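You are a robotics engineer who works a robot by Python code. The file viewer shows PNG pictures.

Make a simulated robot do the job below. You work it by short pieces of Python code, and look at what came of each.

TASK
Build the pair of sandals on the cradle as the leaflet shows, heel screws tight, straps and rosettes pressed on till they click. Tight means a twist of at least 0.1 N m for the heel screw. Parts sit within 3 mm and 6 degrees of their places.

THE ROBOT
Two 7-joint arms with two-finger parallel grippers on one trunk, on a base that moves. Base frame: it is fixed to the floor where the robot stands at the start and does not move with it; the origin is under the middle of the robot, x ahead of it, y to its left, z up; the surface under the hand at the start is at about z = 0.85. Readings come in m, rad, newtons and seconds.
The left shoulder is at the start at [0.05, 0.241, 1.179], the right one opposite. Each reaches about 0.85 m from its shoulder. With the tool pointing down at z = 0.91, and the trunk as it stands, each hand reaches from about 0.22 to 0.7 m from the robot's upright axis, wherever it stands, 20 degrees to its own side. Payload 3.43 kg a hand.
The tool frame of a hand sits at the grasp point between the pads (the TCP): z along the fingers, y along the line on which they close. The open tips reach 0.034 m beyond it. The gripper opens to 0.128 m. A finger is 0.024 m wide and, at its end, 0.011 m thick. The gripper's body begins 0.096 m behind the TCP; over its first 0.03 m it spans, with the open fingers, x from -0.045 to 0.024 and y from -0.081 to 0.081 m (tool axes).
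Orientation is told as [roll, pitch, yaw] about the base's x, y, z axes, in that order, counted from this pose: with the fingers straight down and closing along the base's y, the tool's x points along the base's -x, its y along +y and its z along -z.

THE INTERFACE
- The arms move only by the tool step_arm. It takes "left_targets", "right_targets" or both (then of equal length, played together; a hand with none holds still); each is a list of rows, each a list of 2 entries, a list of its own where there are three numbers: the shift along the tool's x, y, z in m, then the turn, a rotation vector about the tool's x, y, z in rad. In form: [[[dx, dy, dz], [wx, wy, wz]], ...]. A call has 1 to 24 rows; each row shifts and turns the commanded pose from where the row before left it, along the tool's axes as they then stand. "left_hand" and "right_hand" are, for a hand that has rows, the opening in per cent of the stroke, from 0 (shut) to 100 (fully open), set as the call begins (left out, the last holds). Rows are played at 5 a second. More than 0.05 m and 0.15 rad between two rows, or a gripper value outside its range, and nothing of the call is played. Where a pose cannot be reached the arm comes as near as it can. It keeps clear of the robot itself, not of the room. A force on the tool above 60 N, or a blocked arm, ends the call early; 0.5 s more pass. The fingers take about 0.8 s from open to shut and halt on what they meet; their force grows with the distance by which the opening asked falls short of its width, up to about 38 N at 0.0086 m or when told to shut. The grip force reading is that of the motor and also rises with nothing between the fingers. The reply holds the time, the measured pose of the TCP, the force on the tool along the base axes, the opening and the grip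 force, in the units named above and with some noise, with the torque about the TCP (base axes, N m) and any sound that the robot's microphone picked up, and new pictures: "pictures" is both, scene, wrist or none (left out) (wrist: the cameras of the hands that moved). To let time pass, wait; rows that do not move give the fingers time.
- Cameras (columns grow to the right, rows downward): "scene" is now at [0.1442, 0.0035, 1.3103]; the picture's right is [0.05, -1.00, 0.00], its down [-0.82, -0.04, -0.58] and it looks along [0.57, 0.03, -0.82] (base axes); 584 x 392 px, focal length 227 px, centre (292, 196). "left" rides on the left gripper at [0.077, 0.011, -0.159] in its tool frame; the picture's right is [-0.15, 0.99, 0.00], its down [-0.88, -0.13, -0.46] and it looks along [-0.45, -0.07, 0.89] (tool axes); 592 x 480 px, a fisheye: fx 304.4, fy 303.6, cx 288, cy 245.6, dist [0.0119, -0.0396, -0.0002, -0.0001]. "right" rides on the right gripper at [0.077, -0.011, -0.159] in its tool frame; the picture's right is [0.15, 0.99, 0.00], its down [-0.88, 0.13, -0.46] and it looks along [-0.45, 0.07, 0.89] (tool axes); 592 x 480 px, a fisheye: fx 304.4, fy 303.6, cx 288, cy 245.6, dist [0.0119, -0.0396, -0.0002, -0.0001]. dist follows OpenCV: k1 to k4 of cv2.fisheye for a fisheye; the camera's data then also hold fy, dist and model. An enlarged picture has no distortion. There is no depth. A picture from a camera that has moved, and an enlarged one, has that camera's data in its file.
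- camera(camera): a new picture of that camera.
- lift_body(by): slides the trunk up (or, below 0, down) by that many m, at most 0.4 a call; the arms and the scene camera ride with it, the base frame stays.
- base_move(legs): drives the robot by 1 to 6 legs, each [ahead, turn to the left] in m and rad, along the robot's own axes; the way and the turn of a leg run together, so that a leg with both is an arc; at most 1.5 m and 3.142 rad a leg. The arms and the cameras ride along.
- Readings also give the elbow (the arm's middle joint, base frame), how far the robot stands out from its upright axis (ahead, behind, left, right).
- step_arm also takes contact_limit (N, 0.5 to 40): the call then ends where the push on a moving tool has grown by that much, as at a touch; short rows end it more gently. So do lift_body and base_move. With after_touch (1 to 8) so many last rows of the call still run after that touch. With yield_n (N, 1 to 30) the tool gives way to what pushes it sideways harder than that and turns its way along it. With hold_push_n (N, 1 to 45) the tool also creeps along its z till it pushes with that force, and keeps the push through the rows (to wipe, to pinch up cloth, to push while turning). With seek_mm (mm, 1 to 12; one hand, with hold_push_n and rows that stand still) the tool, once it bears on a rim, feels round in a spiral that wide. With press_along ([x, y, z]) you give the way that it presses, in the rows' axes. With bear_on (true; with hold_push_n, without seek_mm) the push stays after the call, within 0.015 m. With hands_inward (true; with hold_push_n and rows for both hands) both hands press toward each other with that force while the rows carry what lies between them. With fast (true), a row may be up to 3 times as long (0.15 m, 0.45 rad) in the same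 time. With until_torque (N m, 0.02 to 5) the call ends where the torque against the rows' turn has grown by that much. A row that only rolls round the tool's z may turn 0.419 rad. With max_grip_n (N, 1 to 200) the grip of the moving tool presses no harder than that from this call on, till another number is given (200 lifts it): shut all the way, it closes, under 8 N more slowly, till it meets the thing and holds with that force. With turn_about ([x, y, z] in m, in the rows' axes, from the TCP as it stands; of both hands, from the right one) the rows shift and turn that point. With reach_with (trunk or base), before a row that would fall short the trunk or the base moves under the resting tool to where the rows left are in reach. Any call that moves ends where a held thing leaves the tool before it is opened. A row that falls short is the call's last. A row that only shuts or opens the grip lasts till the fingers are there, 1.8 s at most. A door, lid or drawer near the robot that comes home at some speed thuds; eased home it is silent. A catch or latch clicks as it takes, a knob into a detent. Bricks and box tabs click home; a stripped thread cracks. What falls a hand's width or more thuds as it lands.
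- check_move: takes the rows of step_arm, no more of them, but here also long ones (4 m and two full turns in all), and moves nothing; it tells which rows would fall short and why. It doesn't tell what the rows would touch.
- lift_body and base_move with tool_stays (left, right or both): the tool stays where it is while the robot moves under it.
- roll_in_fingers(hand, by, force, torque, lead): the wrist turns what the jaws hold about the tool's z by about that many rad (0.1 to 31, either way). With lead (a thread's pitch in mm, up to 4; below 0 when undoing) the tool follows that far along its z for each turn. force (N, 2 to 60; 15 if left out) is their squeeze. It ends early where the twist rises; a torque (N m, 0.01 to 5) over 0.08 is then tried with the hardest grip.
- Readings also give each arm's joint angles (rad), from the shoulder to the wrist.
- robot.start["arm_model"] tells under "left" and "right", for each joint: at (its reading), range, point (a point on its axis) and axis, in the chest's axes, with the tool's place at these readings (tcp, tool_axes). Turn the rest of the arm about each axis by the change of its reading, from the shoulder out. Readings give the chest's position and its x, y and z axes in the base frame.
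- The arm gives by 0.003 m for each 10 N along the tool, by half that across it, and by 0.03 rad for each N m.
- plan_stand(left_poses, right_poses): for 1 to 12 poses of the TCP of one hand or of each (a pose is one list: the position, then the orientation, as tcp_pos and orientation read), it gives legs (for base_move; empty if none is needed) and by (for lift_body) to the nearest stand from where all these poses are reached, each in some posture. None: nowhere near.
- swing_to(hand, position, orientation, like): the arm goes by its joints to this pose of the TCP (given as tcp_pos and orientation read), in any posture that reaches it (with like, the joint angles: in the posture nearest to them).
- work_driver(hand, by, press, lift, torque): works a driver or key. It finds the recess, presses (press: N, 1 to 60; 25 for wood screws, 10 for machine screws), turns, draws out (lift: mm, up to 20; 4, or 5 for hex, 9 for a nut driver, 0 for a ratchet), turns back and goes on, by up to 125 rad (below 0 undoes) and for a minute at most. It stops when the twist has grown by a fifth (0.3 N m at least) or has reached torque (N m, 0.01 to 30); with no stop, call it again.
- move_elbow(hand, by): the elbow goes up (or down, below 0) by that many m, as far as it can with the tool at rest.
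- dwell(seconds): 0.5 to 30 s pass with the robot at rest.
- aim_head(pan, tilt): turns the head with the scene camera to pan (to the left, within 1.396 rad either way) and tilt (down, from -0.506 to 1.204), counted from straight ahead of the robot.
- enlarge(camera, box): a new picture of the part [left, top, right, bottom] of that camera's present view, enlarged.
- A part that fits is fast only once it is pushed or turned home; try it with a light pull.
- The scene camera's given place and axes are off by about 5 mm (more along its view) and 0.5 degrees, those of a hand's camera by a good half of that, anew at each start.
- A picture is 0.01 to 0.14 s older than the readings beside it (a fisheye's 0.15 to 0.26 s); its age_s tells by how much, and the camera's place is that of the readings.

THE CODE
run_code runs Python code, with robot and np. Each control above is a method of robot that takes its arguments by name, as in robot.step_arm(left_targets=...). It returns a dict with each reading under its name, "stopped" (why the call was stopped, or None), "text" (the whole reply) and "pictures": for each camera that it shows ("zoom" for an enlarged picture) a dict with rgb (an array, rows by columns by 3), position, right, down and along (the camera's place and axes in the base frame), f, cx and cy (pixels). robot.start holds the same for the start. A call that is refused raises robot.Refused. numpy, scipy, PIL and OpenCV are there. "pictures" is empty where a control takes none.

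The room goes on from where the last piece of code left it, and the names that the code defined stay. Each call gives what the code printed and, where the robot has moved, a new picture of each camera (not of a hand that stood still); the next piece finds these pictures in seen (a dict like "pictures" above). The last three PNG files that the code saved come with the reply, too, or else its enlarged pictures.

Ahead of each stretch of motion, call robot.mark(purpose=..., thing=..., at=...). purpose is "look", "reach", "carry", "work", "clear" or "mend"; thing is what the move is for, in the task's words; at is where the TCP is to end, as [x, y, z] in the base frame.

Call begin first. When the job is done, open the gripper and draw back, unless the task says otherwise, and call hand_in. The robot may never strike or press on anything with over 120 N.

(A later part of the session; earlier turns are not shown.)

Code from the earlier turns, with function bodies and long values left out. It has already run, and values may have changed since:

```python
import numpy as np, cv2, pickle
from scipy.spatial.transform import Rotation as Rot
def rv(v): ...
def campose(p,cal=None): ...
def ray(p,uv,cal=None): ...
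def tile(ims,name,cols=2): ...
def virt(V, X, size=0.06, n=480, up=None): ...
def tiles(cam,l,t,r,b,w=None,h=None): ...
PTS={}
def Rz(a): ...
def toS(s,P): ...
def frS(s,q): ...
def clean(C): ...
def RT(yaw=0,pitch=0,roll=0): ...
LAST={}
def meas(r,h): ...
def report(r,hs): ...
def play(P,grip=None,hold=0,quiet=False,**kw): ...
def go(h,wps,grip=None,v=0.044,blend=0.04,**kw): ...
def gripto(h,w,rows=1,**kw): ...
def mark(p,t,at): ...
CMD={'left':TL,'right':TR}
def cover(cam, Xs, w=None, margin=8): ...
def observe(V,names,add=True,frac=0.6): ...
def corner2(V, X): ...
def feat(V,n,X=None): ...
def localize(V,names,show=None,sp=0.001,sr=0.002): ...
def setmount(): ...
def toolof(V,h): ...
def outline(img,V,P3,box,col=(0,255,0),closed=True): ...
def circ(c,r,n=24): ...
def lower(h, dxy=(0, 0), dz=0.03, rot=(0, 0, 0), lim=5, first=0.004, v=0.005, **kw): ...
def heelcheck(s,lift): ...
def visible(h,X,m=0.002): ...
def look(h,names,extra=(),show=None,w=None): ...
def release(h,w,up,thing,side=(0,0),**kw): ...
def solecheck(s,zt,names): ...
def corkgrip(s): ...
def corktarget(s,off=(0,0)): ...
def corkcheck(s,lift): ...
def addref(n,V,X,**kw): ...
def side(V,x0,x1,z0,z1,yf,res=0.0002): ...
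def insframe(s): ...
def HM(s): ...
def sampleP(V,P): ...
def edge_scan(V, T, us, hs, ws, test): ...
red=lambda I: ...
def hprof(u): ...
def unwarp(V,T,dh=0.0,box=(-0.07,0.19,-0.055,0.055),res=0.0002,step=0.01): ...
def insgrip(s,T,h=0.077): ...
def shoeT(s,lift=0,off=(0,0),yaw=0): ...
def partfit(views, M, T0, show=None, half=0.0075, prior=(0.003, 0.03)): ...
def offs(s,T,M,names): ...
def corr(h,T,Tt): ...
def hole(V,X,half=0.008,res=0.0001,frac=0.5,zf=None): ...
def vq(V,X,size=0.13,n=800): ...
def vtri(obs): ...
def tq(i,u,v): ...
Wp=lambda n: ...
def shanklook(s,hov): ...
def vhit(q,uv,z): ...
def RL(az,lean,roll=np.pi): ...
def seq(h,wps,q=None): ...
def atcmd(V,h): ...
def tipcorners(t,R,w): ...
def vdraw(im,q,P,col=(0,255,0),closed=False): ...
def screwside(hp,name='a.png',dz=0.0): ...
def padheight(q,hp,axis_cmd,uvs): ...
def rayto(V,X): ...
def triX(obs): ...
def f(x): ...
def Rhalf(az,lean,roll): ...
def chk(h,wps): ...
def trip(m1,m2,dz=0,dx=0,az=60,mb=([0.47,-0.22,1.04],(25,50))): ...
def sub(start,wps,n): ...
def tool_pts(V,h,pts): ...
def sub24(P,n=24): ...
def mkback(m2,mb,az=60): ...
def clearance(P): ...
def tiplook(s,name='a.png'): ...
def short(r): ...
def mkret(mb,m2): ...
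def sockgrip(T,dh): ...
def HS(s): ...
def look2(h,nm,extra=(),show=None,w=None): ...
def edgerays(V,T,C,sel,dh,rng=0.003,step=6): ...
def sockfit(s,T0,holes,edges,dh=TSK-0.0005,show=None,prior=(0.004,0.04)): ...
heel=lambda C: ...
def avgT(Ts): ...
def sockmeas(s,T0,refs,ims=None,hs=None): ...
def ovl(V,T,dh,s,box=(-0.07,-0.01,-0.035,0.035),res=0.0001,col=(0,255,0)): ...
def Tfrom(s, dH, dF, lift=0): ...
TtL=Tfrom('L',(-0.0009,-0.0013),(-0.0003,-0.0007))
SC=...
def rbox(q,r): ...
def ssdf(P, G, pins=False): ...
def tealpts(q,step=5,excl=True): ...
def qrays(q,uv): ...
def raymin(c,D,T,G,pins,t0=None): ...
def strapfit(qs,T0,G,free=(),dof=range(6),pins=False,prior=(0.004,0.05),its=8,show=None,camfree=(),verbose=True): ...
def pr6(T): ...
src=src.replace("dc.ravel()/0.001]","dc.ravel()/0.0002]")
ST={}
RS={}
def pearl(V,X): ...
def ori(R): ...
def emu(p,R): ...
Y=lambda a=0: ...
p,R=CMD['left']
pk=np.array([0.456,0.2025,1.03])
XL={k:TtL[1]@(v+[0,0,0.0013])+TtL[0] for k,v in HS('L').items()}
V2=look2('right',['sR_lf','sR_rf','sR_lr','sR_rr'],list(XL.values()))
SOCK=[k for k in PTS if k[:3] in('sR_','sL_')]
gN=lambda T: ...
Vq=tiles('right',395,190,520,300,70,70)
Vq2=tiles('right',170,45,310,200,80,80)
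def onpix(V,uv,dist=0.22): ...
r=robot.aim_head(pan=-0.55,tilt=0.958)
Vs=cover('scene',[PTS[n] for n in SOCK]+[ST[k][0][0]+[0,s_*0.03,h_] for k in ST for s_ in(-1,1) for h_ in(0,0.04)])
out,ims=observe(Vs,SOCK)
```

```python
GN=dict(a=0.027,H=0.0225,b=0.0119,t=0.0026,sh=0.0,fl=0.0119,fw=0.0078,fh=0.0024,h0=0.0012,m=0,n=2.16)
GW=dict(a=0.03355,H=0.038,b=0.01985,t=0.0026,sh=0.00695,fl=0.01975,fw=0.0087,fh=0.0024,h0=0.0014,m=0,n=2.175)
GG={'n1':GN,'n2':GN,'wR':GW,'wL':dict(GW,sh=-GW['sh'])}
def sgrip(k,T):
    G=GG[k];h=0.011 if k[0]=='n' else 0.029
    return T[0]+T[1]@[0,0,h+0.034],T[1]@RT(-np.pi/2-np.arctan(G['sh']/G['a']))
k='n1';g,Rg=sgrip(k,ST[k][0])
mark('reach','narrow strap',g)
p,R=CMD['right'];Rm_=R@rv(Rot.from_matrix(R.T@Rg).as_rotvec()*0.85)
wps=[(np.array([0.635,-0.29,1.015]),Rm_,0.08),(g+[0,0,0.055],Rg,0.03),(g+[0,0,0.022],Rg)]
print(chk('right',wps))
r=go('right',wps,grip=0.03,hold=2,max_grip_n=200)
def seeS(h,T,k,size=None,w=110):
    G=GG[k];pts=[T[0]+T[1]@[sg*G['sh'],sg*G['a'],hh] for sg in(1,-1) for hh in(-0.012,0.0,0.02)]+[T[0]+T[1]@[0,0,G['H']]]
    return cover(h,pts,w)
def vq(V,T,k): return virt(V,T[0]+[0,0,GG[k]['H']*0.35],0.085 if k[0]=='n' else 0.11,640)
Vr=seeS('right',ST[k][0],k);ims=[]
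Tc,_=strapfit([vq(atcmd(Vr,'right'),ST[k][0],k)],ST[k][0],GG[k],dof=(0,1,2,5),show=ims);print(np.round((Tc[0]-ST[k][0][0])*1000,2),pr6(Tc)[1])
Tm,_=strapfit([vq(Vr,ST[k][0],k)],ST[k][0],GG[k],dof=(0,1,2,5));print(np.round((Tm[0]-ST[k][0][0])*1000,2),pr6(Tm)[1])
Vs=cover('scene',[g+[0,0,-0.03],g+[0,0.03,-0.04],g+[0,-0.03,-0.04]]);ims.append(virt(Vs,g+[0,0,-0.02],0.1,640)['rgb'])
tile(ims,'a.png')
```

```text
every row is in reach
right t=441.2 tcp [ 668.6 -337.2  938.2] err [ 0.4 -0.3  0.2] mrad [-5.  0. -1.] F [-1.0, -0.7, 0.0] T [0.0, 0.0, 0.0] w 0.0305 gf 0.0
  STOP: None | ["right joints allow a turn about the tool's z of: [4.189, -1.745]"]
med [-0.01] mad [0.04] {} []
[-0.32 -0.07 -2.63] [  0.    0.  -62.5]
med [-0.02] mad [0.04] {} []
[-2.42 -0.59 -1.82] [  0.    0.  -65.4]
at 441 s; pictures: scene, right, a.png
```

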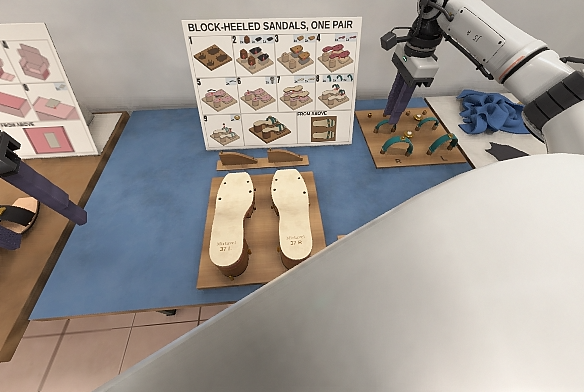

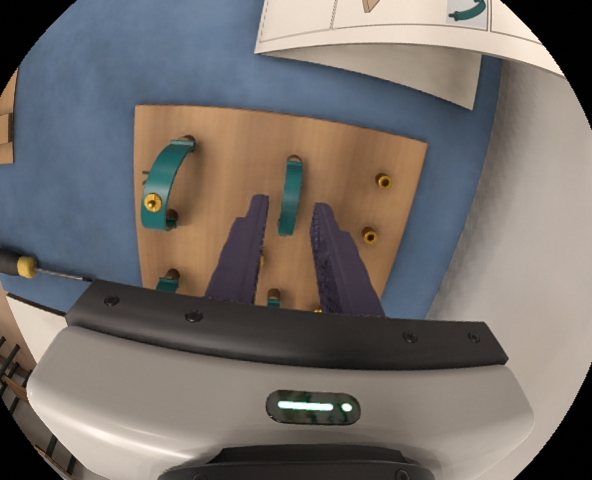

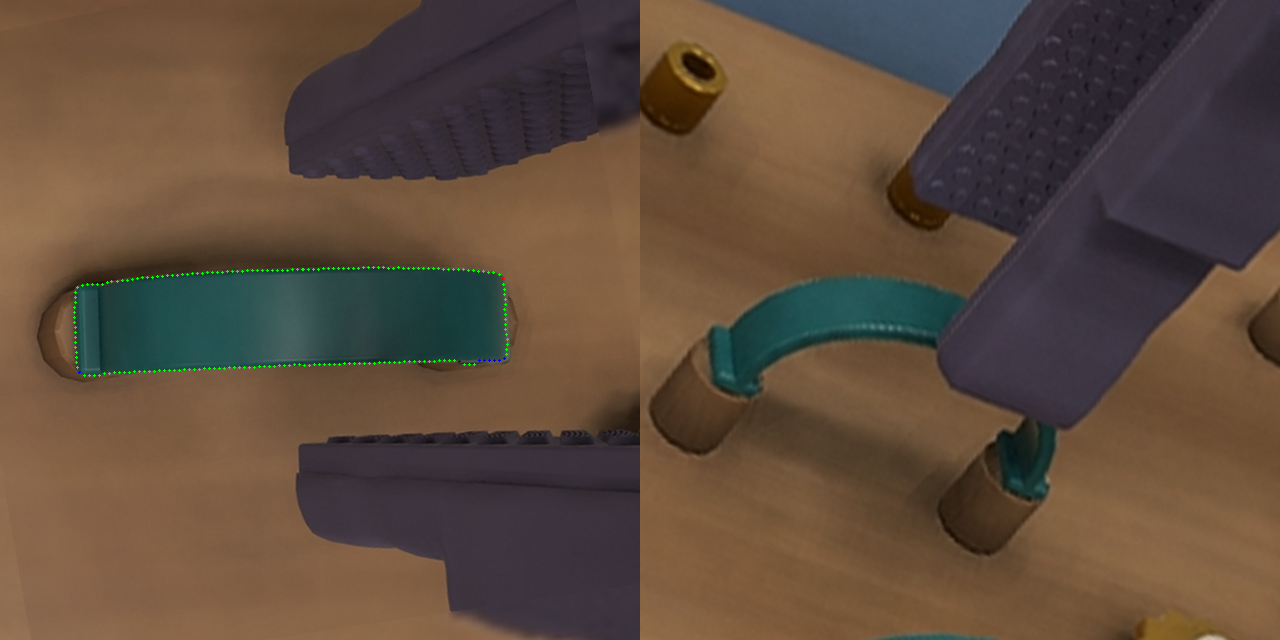

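```python
g2=g+[-0.0003,0,-0.0015]
r=go('right',[(g2,Rg)],v=0.014,contact_limit=8,quiet=True);assert not r['stopped']
r=gripto('right',0.0,max_grip_n=200)
def placeT(s,k):
    a,b=(PTS['s%s_lf'%s],PTS['s%s_rf'%s]) if k[0]=='n' else (PTS['s%s_lr'%s],PTS['s%s_rr'%s])
    G=GG[k];v=a-b;yaw=np.arctan2(v[1],v[0])-np.arctan2(G['a'],G['sh']);return (a+b)/2,Rz(yaw)
s='L';Tt=placeT(s,k);print(pr6(Tt));tg,Rt=sgrip(k,Tt)
mark('carry','narrow strap',tg)
r=go('right',[(g2+[0,0,0.022],Rg)],v=0.012,contact_limit=10);assert not r['stopped']
wps=[(g2+[-0.005,0,0.06],Rg,0.03),(np.array([0.56,-0.2,1.0]),Rg,0.1),(tg+[0,0,0.06],Rt,0.035),(tg+[0,0,0.019],Rt)]
print(chk('right',wps))
r=go('right',wps,hold=2)
```

```text
right t=443.5 tcp [ 669.3 -337.2  915.4] err [ 1.4 -0.3  0.9] mrad [-2.  0.  5.] F [-0.7, 0.3, -0.1] T [0.02, -0.01, 0.0] w 0.0116 gf 38.1
  STOP: None | ["right joints allow a turn about the tool's z of: [4.189, -1.745]"]
(array([506.59, 104.3 , 892.52]), array([  0. ,   0. , -62.9]))
right t=445.0 tcp [ 669.4 -338.   936.9] err [ 1.5 -1.1  0.4] mrad [-2.  0.  5.] F [0.4, 0.2, -0.1] T [0.02, 0.0, -0.01] w 0.0116 gf 37.7
  STOP: None | ["right joints allow a turn about the tool's z of: [4.189, -1.745]"]
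every row is in reach
right t=448.2 tcp [507.6 104.5 956.2] err [ 1.   0.2 -0.3] mrad [0. 0. 2.] F [0.4, -0.3, -0.2] T [0.01, 0.0, 0.01] w 0.0116 gf 38.0
  STOP: None | ["right joints allow a turn about the tool's z of: [2.967, -2.967]"]
at 448 s; pictures: scene, right
```

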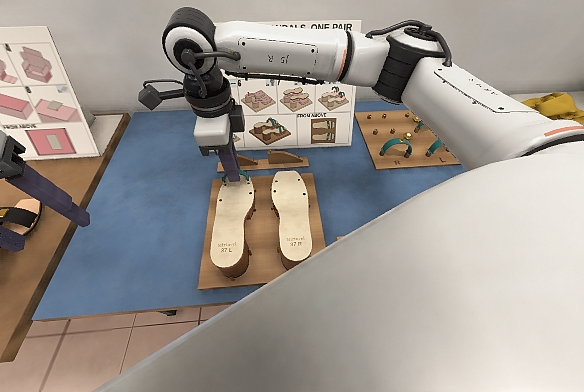

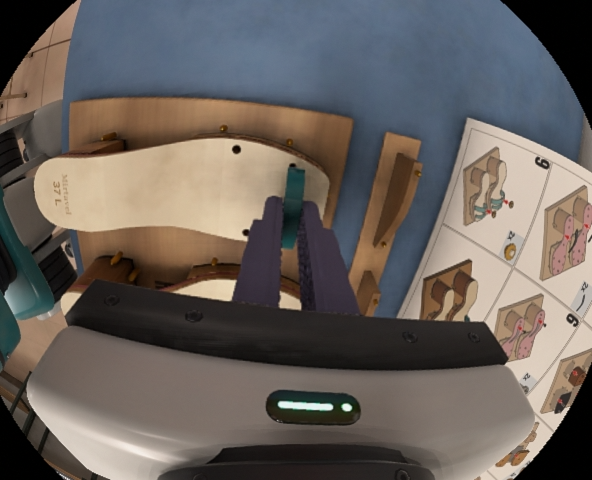

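```python
T0=(Tt[0]+[0.001,0,0.019],Tt[1])
def spts(T,k):
    G=GG[k];return [T[0]+T[1]@[sg*G['sh'],sg*G['a'],hh] for sg in(1,-1) for hh in(-0.02,0.0,0.02)]+[T[0]+T[1]@[0,0,G['H']]]
Vs=cover('scene',spts(T0,k)+[PTS[n] for n in SOCK])
Vl=cover('left',spts(T0,k)+[PTS[n] for n in SOCK],w=80)
Vr=seeS('right',T0,k)
c0=Tt[0]+[0,0,0.018]
tile([virt(Vs,c0,0.09,660),virt(Vl,c0,0.09,660,up=[0,0,1]),virt(Vr,c0,0.1,660)],'a.png',3)
```

```text
at 448 s; pictures: a.png
```

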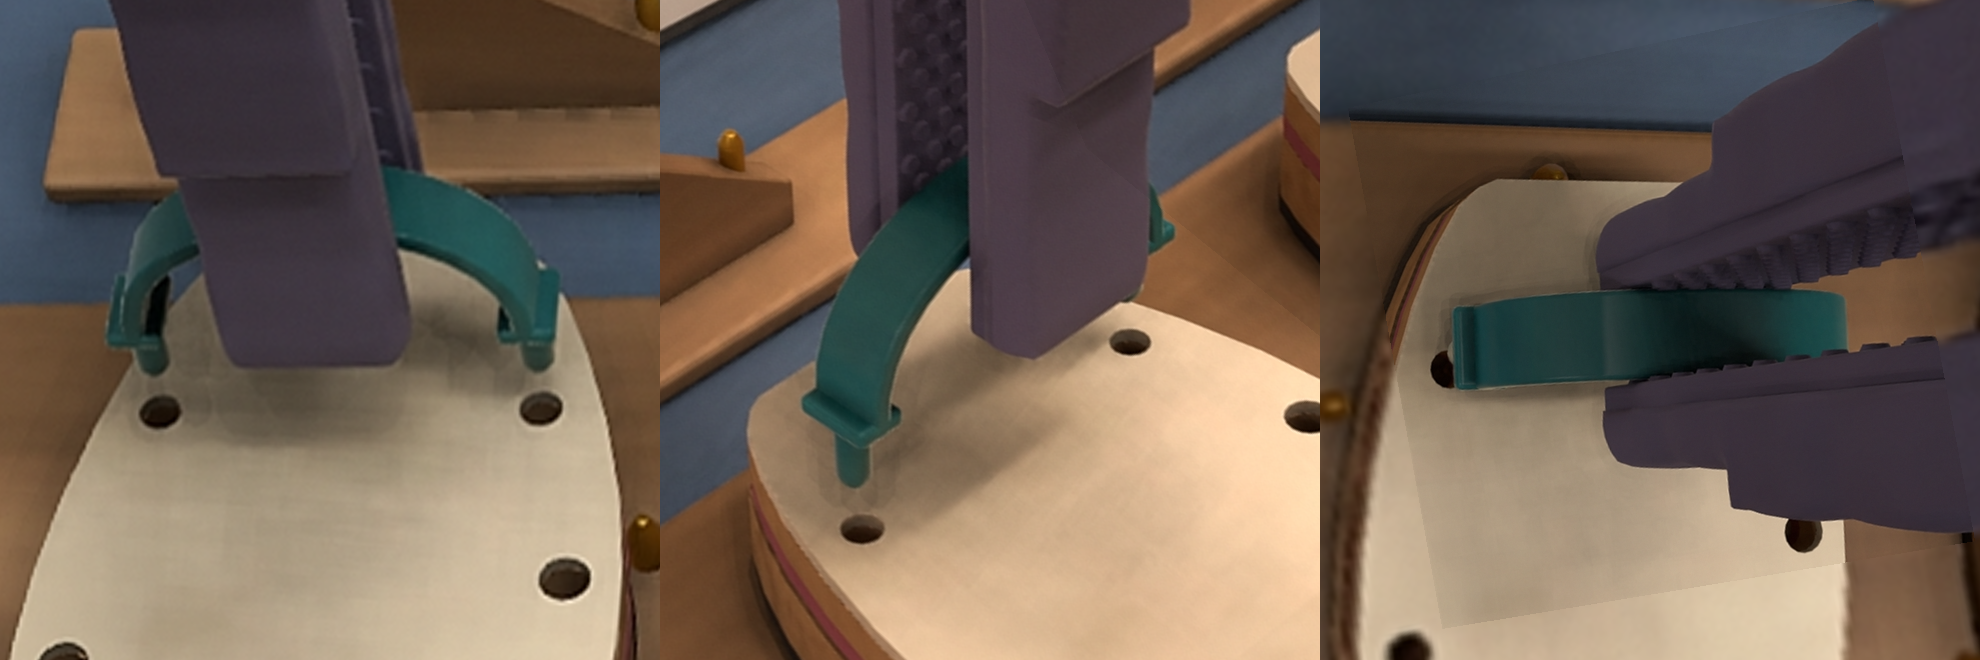

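```python
def goodloc(V,names,sp,sr,show=None):
    ok=[]
    for n in names:
        try: P,im,dd=hole(V,PTS[n],frac=0.7,half=0.007)
        except Exception: continue
        want=0.006 if n[-1]=='f' else 0.007
        if abs(dd-want)<0.00025 and np.linalg.norm(P-PTS[n])<0.004: ok.append(n)
    return localize(V,ok,show,sp,sr) if len(ok)>=2 else V
def feat(V,n,X=None):
    X=PTS[n] if X is None else X
    return corner2(V,X) if n[0]=='c' else hole(V,X,frac=0.7,half=0.007)
GN.update(pr=0.0022,pl=0.0115,pt=0.0015,ps=0.5)
Vs2=goodloc(Vs,SOCK,0.0003,0.0005);Vl2=goodloc(Vl,SOCK,0.001,0.002);ims=[]
qs=[virt(V_,c0+[0,0,0.005],0.09,640) for V_ in(Vs2,Vl2)]
T,G_=strapfit(qs,T0,GN,pins=True,free=('pr','pl'),show=ims,its=10)
def pinoff(T,s,k):
    G=GG[k];nm=('lf','rf') if k[0]=='n' else('lr','rr');o=[]
    for sg,n in zip((1,-1),nm):
        X=T[0]+T[1]@[sg*G['sh'],sg*G['a'],0];o.append((X-PTS['s%s_%s'%(s,n)]))
    print('feet-holes mm',np.round(np.array(o)*1000,2).tolist(),'tilt',np.round(Rot.from_matrix(T[1]@placeT(s,k)[1].T).as_rotvec()*1000,1))
pinoff(T,s,k);tile(ims,'a.png')
```

```text
cam corr [-0.05  0.04 -0.04 -0.05  0.13  0.1 ] res {'sR_rf': 0.04, 'sR_lf': 0.01, 'sR_rr': 0.0, 'sR_lr': 0.04, 'sL_lf': 0.07, 'sL_lr': 0.03, 'sL_rr': 0.02}
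cam corr [ 1.46  0.68 -0.09 -0.35 -0.88 -0.57] res {'sR_rf': 0.05, 'sR_lf': 0.04, 'sR_rr': 0.04, 'sR_lr': 0.04, 'sL_lf': 0.06, 'sL_lr': 0.05, 'sL_rr': 0.06}
med [-0.03, 6.21] mad [0.09, 6.21] {'pr': np.float64(2.11), 'pl': np.float64(11.8)} []
feet-holes mm [[1.85, -0.56, 18.98], [1.7, -0.49, 19.23]] tilt [ -6.9 -10.2  -2.7]
at 448 s; pictures: a.png
```

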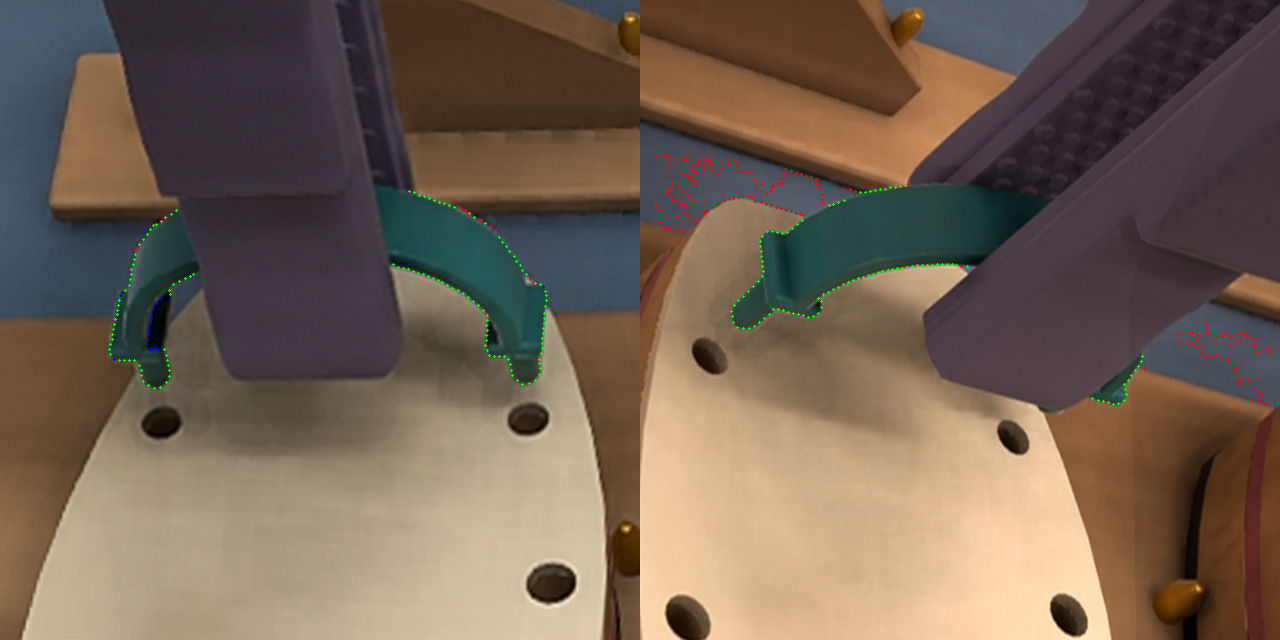

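```python
src=src.replace("m=(G_>1.04*R_+2)&(G_>0.88*B_)&(G_>18)","m=(G_>1.15*R_+2)&(G_>0.93*B_)&(G_>18)");exec(src)
GN.update(pr=0.00211,pl=0.0118)
def smeas(s,k,T0,free=(),name='a.png'):
    Vs=goodloc(cover('scene',spts(T0,k)+[PTS[n] for n in SOCK]),SOCK,0.0003,0.0005)
    Vl=goodloc(cover('left',spts(T0,k)+[PTS[n] for n in SOCK],w=80),SOCK,0.001,0.002);ims=[]
    qs=[virt(V_,T0[0]+[0,0,0.004 if k[0]=='n' else 0.012],0.085 if k[0]=='n' else 0.11,640,up=[0,0,1]) for V_ in(Vs,Vl)]
    T,G_=strapfit(qs,T0,GG[k],pins=True,free=free,show=ims,its=10,prior=(0.004,0.01));pinoff(T,s,k);tile(ims,name)
    return T,G_
dl,rot=corr('right',T,(Tt[0]+[0,0,0.0142],Tt[1]));
Tq=(T[0],rv(-0.4*rot*[1,1,0])@rv(rot*[1,1,0])@T[1]);Tq=(T[0],rv(0.4*rot*[1,1,0])@T[1])
dl,rot=corr('right',Tq,(Tt[0]+[0,0,0.0142],Tt[1]))
p,R=CMD['right'];r=go('right',[(p+dl,rv(rot)@R)],v=0.006,contact_limit=4,hold=2)
T,_=smeas(s,k,(Tt[0]+[0,0,0.0142],Tt[1]))
```

```text
corr [-1.32  0.21 -4.88] [ 6.9 10.2  2.7]
corr [-1.5   0.33 -4.89] [4.1 6.1 2.7]
right t=449.6 tcp [505.5 103.7 950.1] err [ 0.4 -0.9 -1.5] mrad [-1.  3. -1.] F [0.5, -0.4, 0.4] T [-0.02, 0.0, -0.01] w 0.0116 gf 37.9
  STOP: None | ["right joints allow a turn about the tool's z of: [2.967, -2.967]"]
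cam corr [-0.1   0.   -0.02  0.    0.14 -0.01] res {'sR_rf': 0.03, 'sR_lf': 0.02, 'sR_rr': 0.01, 'sR_lr': 0.04, 'sL_lr': 0.01, 'sL_rr': 0.02}
cam corr [ 1.07  1.08  0.23 -0.42 -0.99 -0.11] res {'sR_rf': 0.05, 'sR_lf': 0.05, 'sR_rr': 0.06, 'sR_lr': 0.03, 'sL_lr': 0.04, 'sL_rr': 0.01}
med [-0.07, -0.06] mad [0.12, 0.07] {} []
feet-holes mm [[0.1, 0.48, 13.02], [-0.12, 0.56, 12.57]] tilt [ 6.7 -0.5 -4.3]
at 450 s; pictures: scene, right, a.png
```

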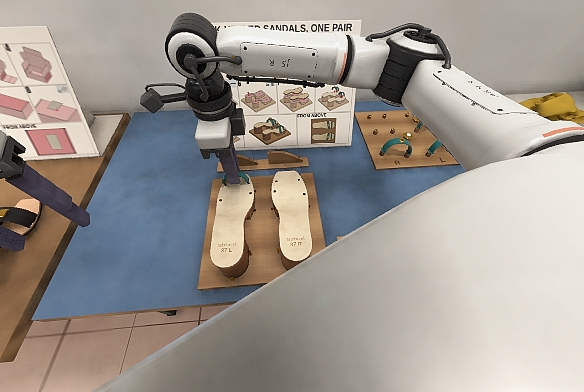

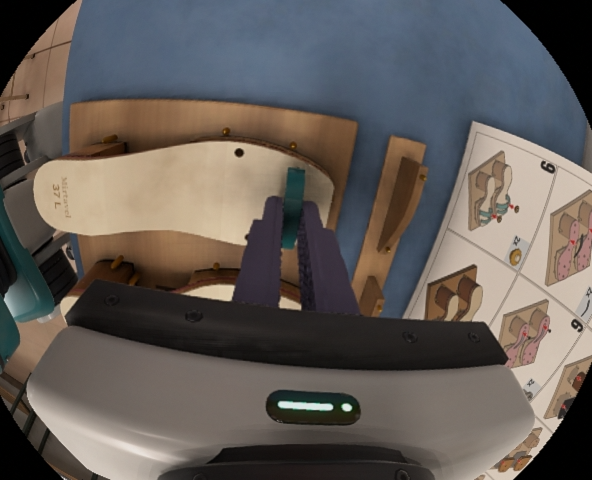

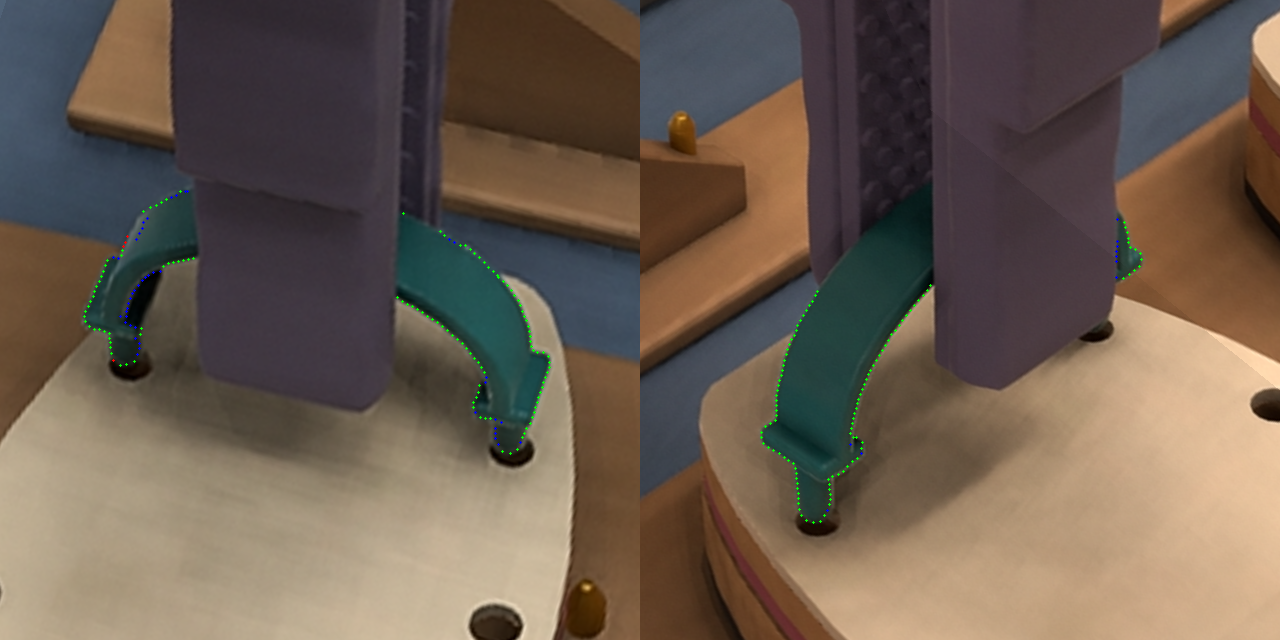

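```python
z0=LAST['right_tcp_pos'][2];f0=T[0][2]-Tt[0][2]
mark('work','narrow strap',tg)
r=lower('right',(0,-0.0004),0.018,rot=(-0.002,0,0.003),lim=8,first=0.0008,v=0.003)
print('feet height est',round((f0+r['right_tcp_pos'][2]-z0)*1000,2));print(r['text'])
r=play({'right':[CMD['right']]},hold=1)
T,_=smeas(s,k,(Tt[0]+[0,0,max(0,f0+r['right_tcp_pos'][2]-z0)],Tt[1]))
```

```text
right t=452.0 tcp [505.8 103.2 937. ] err [ 0.7 -1.   3.4] mrad [-3. -3. -4.] F [-0.5, 0.1, 0.7] T [-0.09, -0.06, 0.01] w 0.0116 gf 37.6
  STOP: stopped in row 8 (right hand): the force on the tool changed by as much as was asked; the commanded pose now lies on the row's line, as far along as the tool got | ["right joints allow a turn about the tool's z of: [2.967, -2.967]", 'heard: snap', "stopped in row 8 (right hand): the force on the tool changed by as much as was asked; the commanded pose now lies on the row's line, as far along as the tool got"]
feet height est -0.31
clock: 452.0
left_tcp_pos: [0.3706, 0.3697, 1.03]
left_orientation: [0.002, 0.007, 0.333]
left_wrist_force: [-0.4, 0.6, -0.6]
left_ft_torque: [0.03, -0.01, -0.01]
left_grip_width: 0.076
left_grip_force: 0.1
left_joint angles: [1.913, 0.761, -1.759, 1.77, 1.824, -1.576, 0.92]
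left_elbow: [0.1109, 0.5199, 1.2612]
right_tcp_pos: [0.5058, 0.1032, 0.937]
right_orientation: [-0.003, -0.001, -1.632]
right_wrist_force: [-0.5, 0.1, 0.7]
right_ft_torque: [-0.09, -0.06, 0.01]
right_grip_width: 0.0116
right_grip_force: 37.6
right_joint angles: [1.422, 0.452, -1.405, 1.609, -1.698, 1.674, 0.028]
right_elbow: [0.476, -0.1955, 1.145]
right joints allow a turn about the tool's z of: [2.967, -2.967]
trunk travel left (down, up): [-0.356, 0.045]
robot x, y, heading: [0.0286, 0.0051, 0.403]
stands out: [0.546, 0.28, 0.507, 0.423]
chest position: [0.0277, 0.0059, 1.1833]
chest axes: [[0.9211, 0.3894, 0.0001], [-0.3894, 0.9211, 0.0], [-0.0001, 0.0, 1.0]]
head pan, tilt: [-0.55, 0.958]
heard: snap
stopped in row 8 (right hand): the force on the tool changed by as much as was asked; the commanded pose now lies on the row's line, as far along as the tool got
right t=452.4 tcp [505.7 103.2 937.1] err [ 0.6 -1.   0.1] mrad [-1. -5. -4.] F [1.4, 0.5, -0.3] T [-0.04, -0.12, 0.04] w 0.0116 gf 37.8
  STOP: None | ["right joints allow a turn about the tool's z of: [2.967, -2.967]"]
cam corr [-0.07 -0.01 -0.03 -0.07  0.1   0.05] res {'sR_rf': 0.04, 'sR_lf': 0.02, 'sR_rr': 0.0, 'sR_lr': 0.04, 'sL_lr': 0.05, 'sL_rr': 0.07}
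cam corr [ 0.88  1.33  0.35 -0.62 -1.14 -0.15] res {'sR_rf': 0.05, 'sR_lf': 0.07, 'sR_rr': 0.06, 'sR_lr': 0.01, 'sL_lr': 0.05, 'sL_rr': 0.05}
med [-0.03, 0.01] mad [0.12, 0.09] {} []
feet-holes mm [[-0.05, -0.17, 0.64], [-0.11, -0.11, 0.5]] tilt [ 0.8 -2.2 -1.3]
at 452 s; pictures: scene, right, a.png
```

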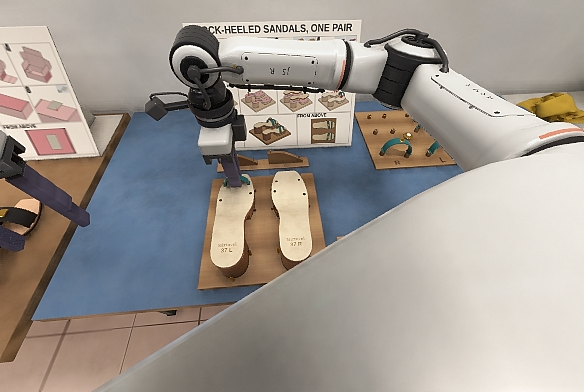

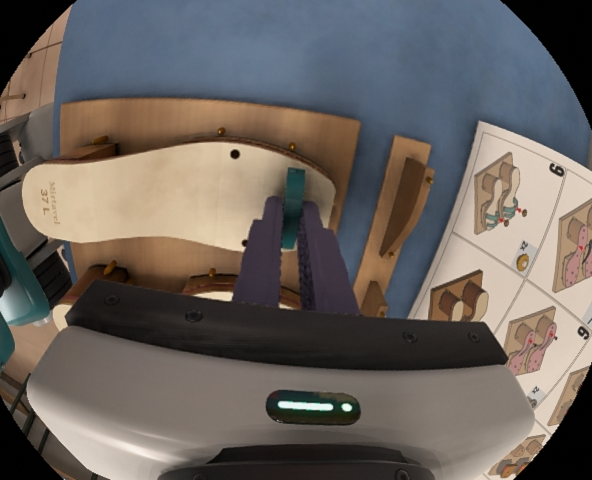

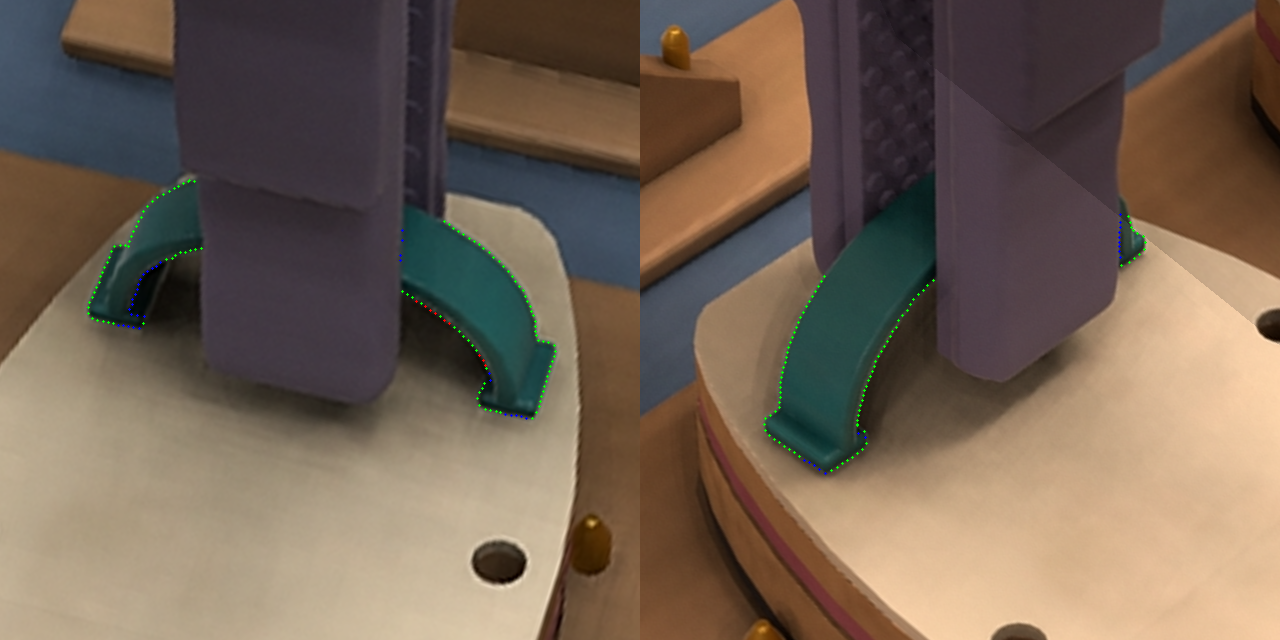

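```python
def snd(r): return [l for l in r['text'].split('\n') if l.startswith('heard')]
p,R=CMD['right'];z1=LAST['right_tcp_pos'][2]
r=play({'right':[(p+[0,0,-0.002*i],R) for i in(1,2,3)]},contact_limit=16,quiet=True);print(snd(r),r['stopped'],r['right_tcp_pos'],r['right_wrist_force'])
# commanded pose after a stop lies where the tool got
if r['stopped']: CMD['right']=(np.r_[p[:2],r['right_tcp_pos'][2]],R)
zc=r['right_tcp_pos'][2]
r=play({'right':[(np.r_[p[:2],zc+0.0012],R),(np.r_[p[:2],zc+0.0024],R)]},contact_limit=5,hold=2);print(snd(r),r.get('right_mean force'))
T,_=smeas(s,k,(Tt[0]+[0,0,0.002],Tt[1]))
def socklift(s):
    nm=[n for n in SOCK if n[1]==s];other=[n for n in SOCK if n[1]!=s]
    Vs=cover('scene',[PTS[n] for n in SOCK]);Vl=cover('left',[PTS[n] for n in SOCK],w=80);return Vs,Vl
Vs,Vl=socklift(s);o=[n for n in SOCK if n[1]!=s];Vs=goodloc(Vs,o,0.0003,0.0005);Vl=goodloc(Vl,o,0.001,0.002)
for n in('sL_lr','sL_rr'):
    X,e=triX([(V_,hole(V_,PTS[n],frac=0.7,half=0.007)[0]) for V_ in(Vs,Vl)]);print(n,np.round((X-PTS[n])*1000,2),e)
```

```text
[] None [0.5055, 0.1032, 0.9369] [1.0, -1.5, 11.9]
right t=454.2 tcp [504.8 103.5 939.3] err [-0.3 -0.7  0. ] mrad [-1. -6. -3.] F [-1.0, 0.2, -2.5] T [-0.02, -0.19, 0.01] w 0.0116 gf 37.8
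  STOP: None | ["right joints allow a turn about the tool's z of: [2.967, -2.967]"]
[] [-0.15, 0.36, -1.73]
cam corr [ 0.04 -0.01 -0.24 -0.4   0.09  0.49] res {'sR_rf': 0.06, 'sR_lf': 0.08, 'sR_rr': 0.03, 'sR_lr': 0.07, 'sL_lr': 0.47, 'sL_rr': 0.42}
cam corr [ 0.5   2.7   0.34 -2.28 -1.17 -0.28] res {'sR_rf': 0.07, 'sR_lf': 0.16, 'sR_rr': 0.15, 'sR_lr': 0.14, 'sL_lr': 0.05, 'sL_rr': 0.18}
med [-0.01, 0.05] mad [0.13, 0.09] {} []
feet-holes mm [[-0.05, -0.13, 1.17], [0.21, -0.09, 1.17]] tilt [-2.  -8.   4.8]
cam corr [-0.06  0.02  0.01  0.01  0.06  0.  ] res {'sR_rf': 0.03, 'sR_lf': 0.02, 'sR_rr': 0.01, 'sR_lr': 0.03}
cam corr [ 0.86  0.64  0.07 -0.45 -0.88  0.68] res {'sR_rf': 0.07, 'sR_lf': 0.02, 'sR_rr': 0.03, 'sR_lr': 0.06}
sL_lr [-0.45 -0.04  1.3 ] [0.2, 0.2]
sL_rr [-0.27 -0.    0.92] [0.17, 0.17]
at 454 s; pictures: scene, a.png
```

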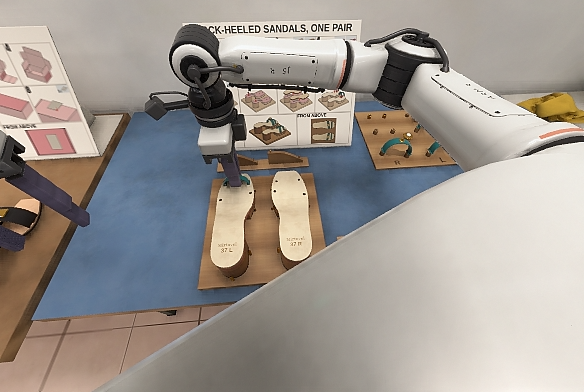

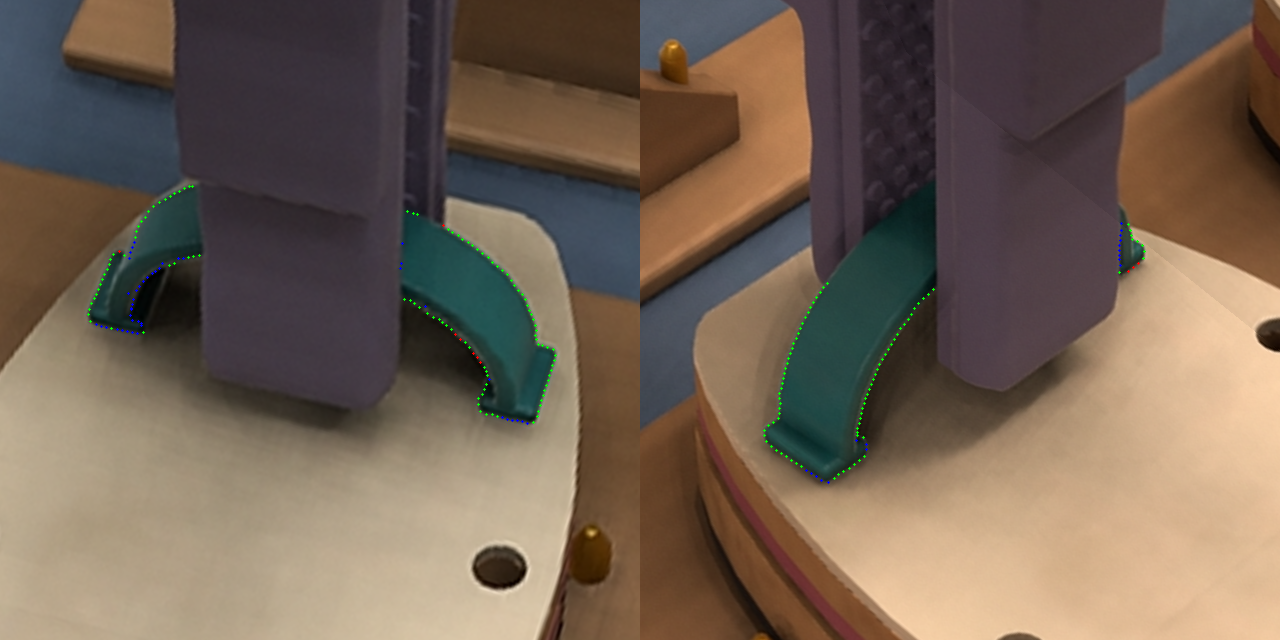

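```python
def setdown_release(zc,w,thing):
    p,R=CMD['right'];q=np.r_[p[:2],zc]
    r=play({'right':[(q,R)]},quiet=True)
    mark('clear',thing,q+[0,0,0.05]);r=gripto('right',w,quiet=True);return q,R
def tostrap(k,q,R,w,thing):
    g,Rg=sgrip(k,ST[k][0]);mark('reach',thing,g)
    wps=[(q+[0,0,0.065],R,0.035),(np.array([0.55,-0.25,1.02]),Rg,0.1),(g+[0,0,0.062],Rg,0.03),(g+[0,0,0.022],Rg)]
    t=chk('right',wps);assert t.startswith('every'),t
    r=go('right',wps,grip=w,hold=2);T0=ST[k][0]
    Vr=seeS('right',T0,k);ims=[]
    Tc,_=strapfit([vq(atcmd(Vr,'right'),T0,k)],T0,GG[k],dof=(0,1,2,5),show=ims);print('in cmd frame',np.round((Tc[0]-T0[0])*1000,2),pr6(Tc)[1],pr6(T0)[1])
    tile(ims,'a.png');return g,Rg,Tc
q,R=setdown_release(zc,0.028,'narrow strap')
k='n2';g,Rg,Tc=tostrap(k,q,R,0.028,'narrow strap')
Vs=cover('scene',[PTS[n] for n in SOCK]);out,_=observe(Vs,[n for n in SOCK if n not in('sL_lf','sL_rf')])
```

```text
right t=459.7 tcp [ 660.3 -467.5  937.8] err [ 0.5 -0.8  0. ] mrad [-1.  3.  2.] F [-0.3, 0.7, -0.1] T [0.01, 0.0, 0.0] w 0.0283 gf 0.1
  STOP: None | ["right joints allow a turn about the tool's z of: [4.538, -1.396]"]
med [-0.01] mad [0.06] {} []
in cmd frame [-0.08  0.37 -2.68] [  0.    0.  -67.1] [  0.    0.  -69.4]
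sR_rf [ 0.11 -0.01]; sR_lf [ 0.17 -0.08]; sR_rr [ 0.1  -0.04]; sR_lr [ 0.16 -0.1 ]; sL_lr [-0.03  0.06]; sL_rr [-0.03  0.02];
at 460 s; pictures: scene, right, a.png
```

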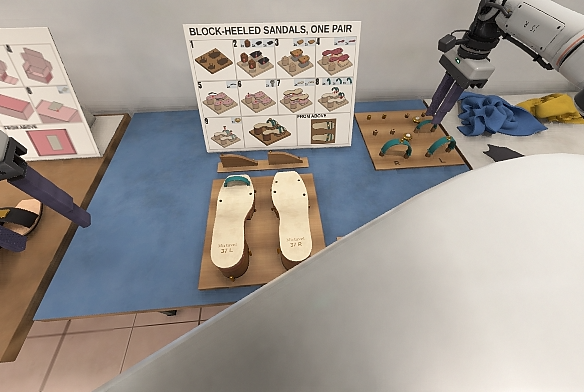

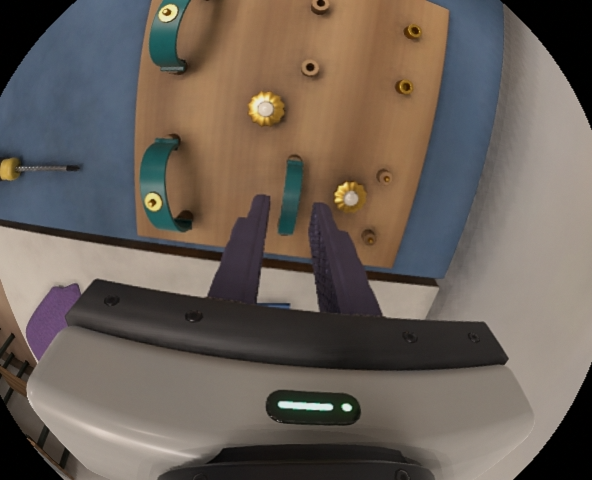

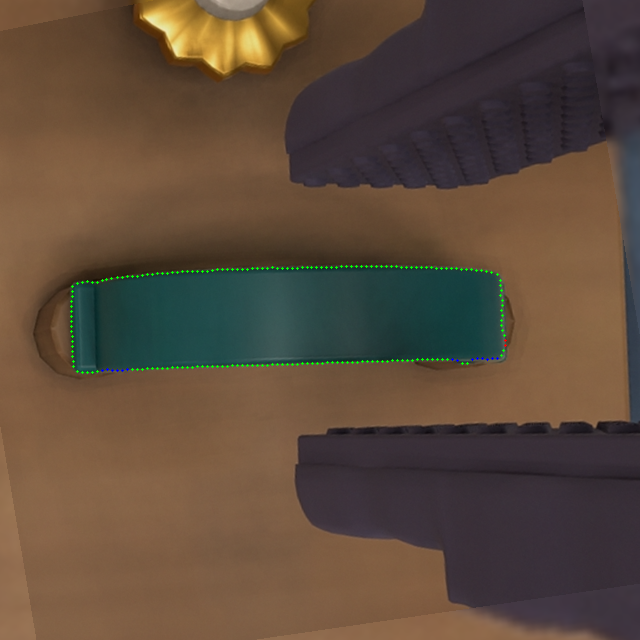

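```python
VR9=cover('right',[RS['r1'],RS['r2'],RS['r1']+[0.016,0.016,0],RS['r1']-[0.016,0.016,0],RS['r2']+[0.016,0.016,0],RS['r2']-[0.016,0.016,0],[0.669,-0.31,0.871],[0.666,-0.364,0.871],[0.735,-0.44,0.87],[0.73,-0.485,0.87]],w=90)
def takestrap(k,s,g,Rg,Tc,thing,off=(-0.0013,0.0),hv=0.016):
    e=Tc[0]-ST[k][0][0];g2=g+[e[0],e[1],-0.0015]
    r=go('right',[(g2,Rg)],v=0.014,contact_limit=8,quiet=True);assert not r['stopped'],r['text']
    r=gripto('right',0.0,max_grip_n=200);assert abs(r['right_grip_width']-GG[k]['b'])<0.002
    Tt=placeT(s,k);tg,Rt=sgrip(k,Tt);mark('carry',thing,tg)
    r=go('right',[(g2+[0,0,0.02],Rg)],v=0.012,contact_limit=10,quiet=True);assert not r['stopped'],r['text']
    h_=tg+[off[0],off[1],hv]
    wps=[(g2+[-0.005,0,0.075],Rg,0.03),(np.array([0.54,-0.22,1.02]),Rg,0.1),(h_+[0,0,0.055],Rt,0.035),(h_,Rt)]
    t=chk('right',wps);assert t.startswith('every'),t
    r=go('right',wps,hold=2);return Tt,tg
s='R';Tt,tg=takestrap(k,s,g,Rg,Tc,'narrow strap')
SOCK=[n for n in SOCK if n not in('sL_lf','sL_rf')]
T,_=smeas(s,k,(Tt[0]+[0,0,0.016],Tt[1]))
```

```text
right t=462.0 tcp [ 660.9 -467.2  914.5] err [ 1.1 -0.8  0.2] mrad [-1.  1.  2.] F [-0.1, 0.8, 0.6] T [-0.01, -0.01, -0.01] w 0.0114 gf 38.0
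  STOP: None | ["right joints allow a turn about the tool's z of: [4.538, -1.396]"]
right t=466.8 tcp [497.7 -17.6 952.4] err [-0.6 -1.5 -1.2] mrad [-4.  0. -1.] F [-0.8, 0.1, 0.1] T [0.03, -0.02, -0.01] w 0.0114 gf 37.9
  STOP: None | ["right joints allow a turn about the tool's z of: [2.967, -2.967]"]
cam corr [ 0.01 -0.02 -0.11  0.07  0.08 -0.21] res {'sR_rr': 0.02, 'sR_lr': 0.13, 'sL_lr': 0.06, 'sL_rr': 0.05}
cam corr [ 1.3   1.03  0.64  0.4  -1.44 -0.54] res {'sR_rr': 0.04, 'sR_lr': 0.1, 'sL_lr': 0.04, 'sL_rr': 0.04}
med [-0.09, -0.12] mad [0.2, 0.13] {} []
feet-holes mm [[-0.21, -0.62, 15.25], [-0.69, -0.51, 15.12]] tilt [ 0.5  1.5 -9.1]
at 467 s; pictures: scene, right, a.png
```

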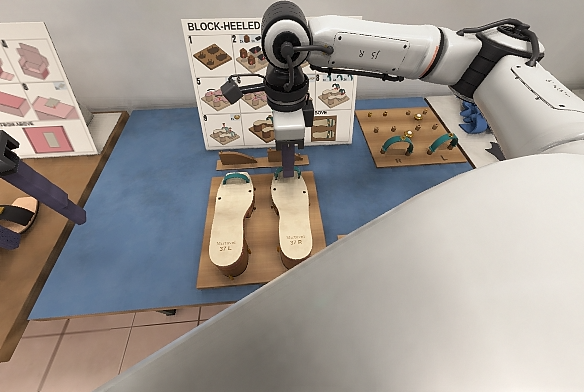

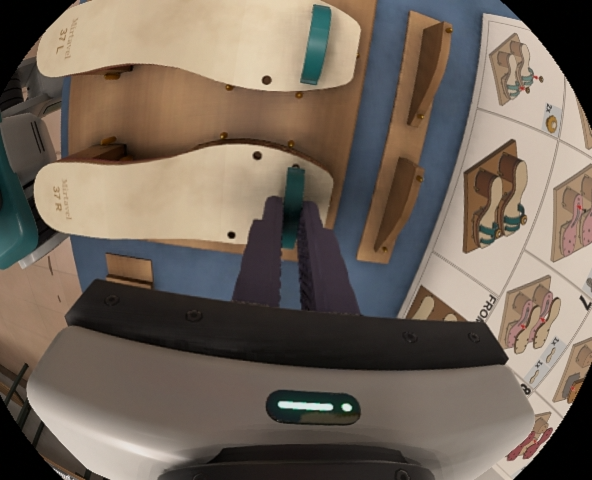

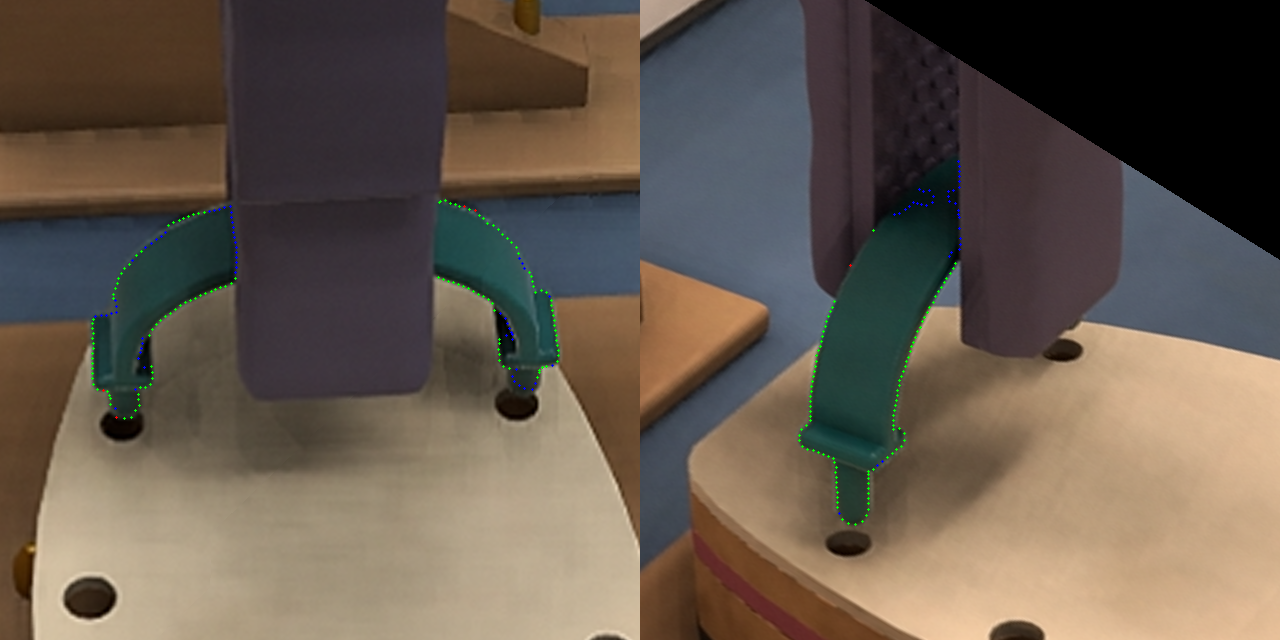

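```python
def pressin(T,Tt,dxy,rot,thing,tg,first=0.002,lim=13):
    z0=LAST['right_tcp_pos'][2];f0=T[0][2]-Tt[0][2];mark('work',thing,tg)
    r=lower('right',dxy,f0+0.008,rot=rot,lim=lim,first=first,v=0.003,quiet=True)
    h_=f0+r['right_tcp_pos'][2]-z0;print('height est',round(h_*1000,2),snd(r),r['right_wrist_force']);return r,h_
def pull(zc,dz=0.0024):
    p,R=CMD['right']
    r=play({'right':[(np.r_[p[:2],zc+dz/2],R),(np.r_[p[:2],zc+dz],R)]},contact_limit=20,hold=2);print(snd(r),r.get('right_mean force'));return r
r,h_=pressin(T,Tt,(0.0004,0.0004),(0,0,0.005),'narrow strap',tg)
zc=r['right_tcp_pos'][2]
if snd(r) and h_<0.001:
    r=pull(zc)
    Vs,Vl=socklift(s);o=[n for n in SOCK if n[1]!=s];Vs=goodloc(Vs,o,0.0003,0.0005);Vl=goodloc(Vl,o,0.001,0.002)
    for n in('sR_lr','sR_rr'):
        X,e=triX([(V_,hole(V_,PTS[n],frac=0.7,half=0.007)[0]) for V_ in(Vs,Vl)]);print(n,np.round((X-PTS[n])*1000,2),e)
T,_=smeas(s,k,(Tt[0]+[0,0,0.001],Tt[1]))
```

```text
right t=469.6 tcp [498.6 -16.7 937.5] err [-0.1 -1.   7. ] mrad [-1.  0.  4.] F [0.1, 0.0, 1.1] T [0.06, -0.02, 0.05] w 0.0114 gf 37.7
  STOP: stopped in row 10 (right hand): the force on the tool changed by as much as was asked; the commanded pose now lies on the row's line, as far along as the tool got | ["right joints allow a turn about the tool's z of: [2.967, -2.967]", 'heard: snap', "stopped in row 10 (right hand): the force on the tool changed by as much as was asked; the commanded pose now lies on the row's line, as far along as the tool got"]
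height est 0.29 ['heard: snap'] [0.1, 0.0, 1.1]
right t=470.5 tcp [499.  -16.2 939.1] err [ 0.3 -0.5 -0.8] mrad [-0. -7.  2.] F [-1.1, 0.2, -2.1] T [0.02, -0.17, -0.01] w 0.0114 gf 38.0
  STOP: None | ["right joints allow a turn about the tool's z of: [2.967, -2.967]"]
[] [-0.75, 0.02, -1.7]
cam corr [ 0.01 -0.06 -0.01 -0.07 -0.01 -0.05] res {'sL_lr': 0.01, 'sL_rr': 0.0}
cam corr [ 1.08  0.68  0.35  0.35 -1.38  0.56] res {'sL_lr': 0.04, 'sL_rr': 0.03}
sR_lr [ 0.2  -0.13  0.89] [0.01, 0.01]
sR_rr [ 0.22 -0.11  0.8 ] [0.01, 0.01]
cam corr [ 0.06 -0.01 -0.15  0.17  0.04 -0.35] res {'sR_rr': 0.56, 'sR_lr': 0.61, 'sL_lr': 0.07, 'sL_rr': 0.08}
cam corr [ 1.98 -0.3   0.09  2.94 -1.44 -1.47] res {'sR_rr': 0.03, 'sR_lr': 0.33, 'sL_lr': 0.01, 'sL_rr': 0.27}
med [-0.03, -0.07] mad [0.14, 0.12] {} []
feet-holes mm [[-0.41, -0.05, 1.37], [-0.47, 0.05, 2.81]] tilt [-29.6 -13.4  -1. ]
at 471 s; pictures: scene, right, a.png
```

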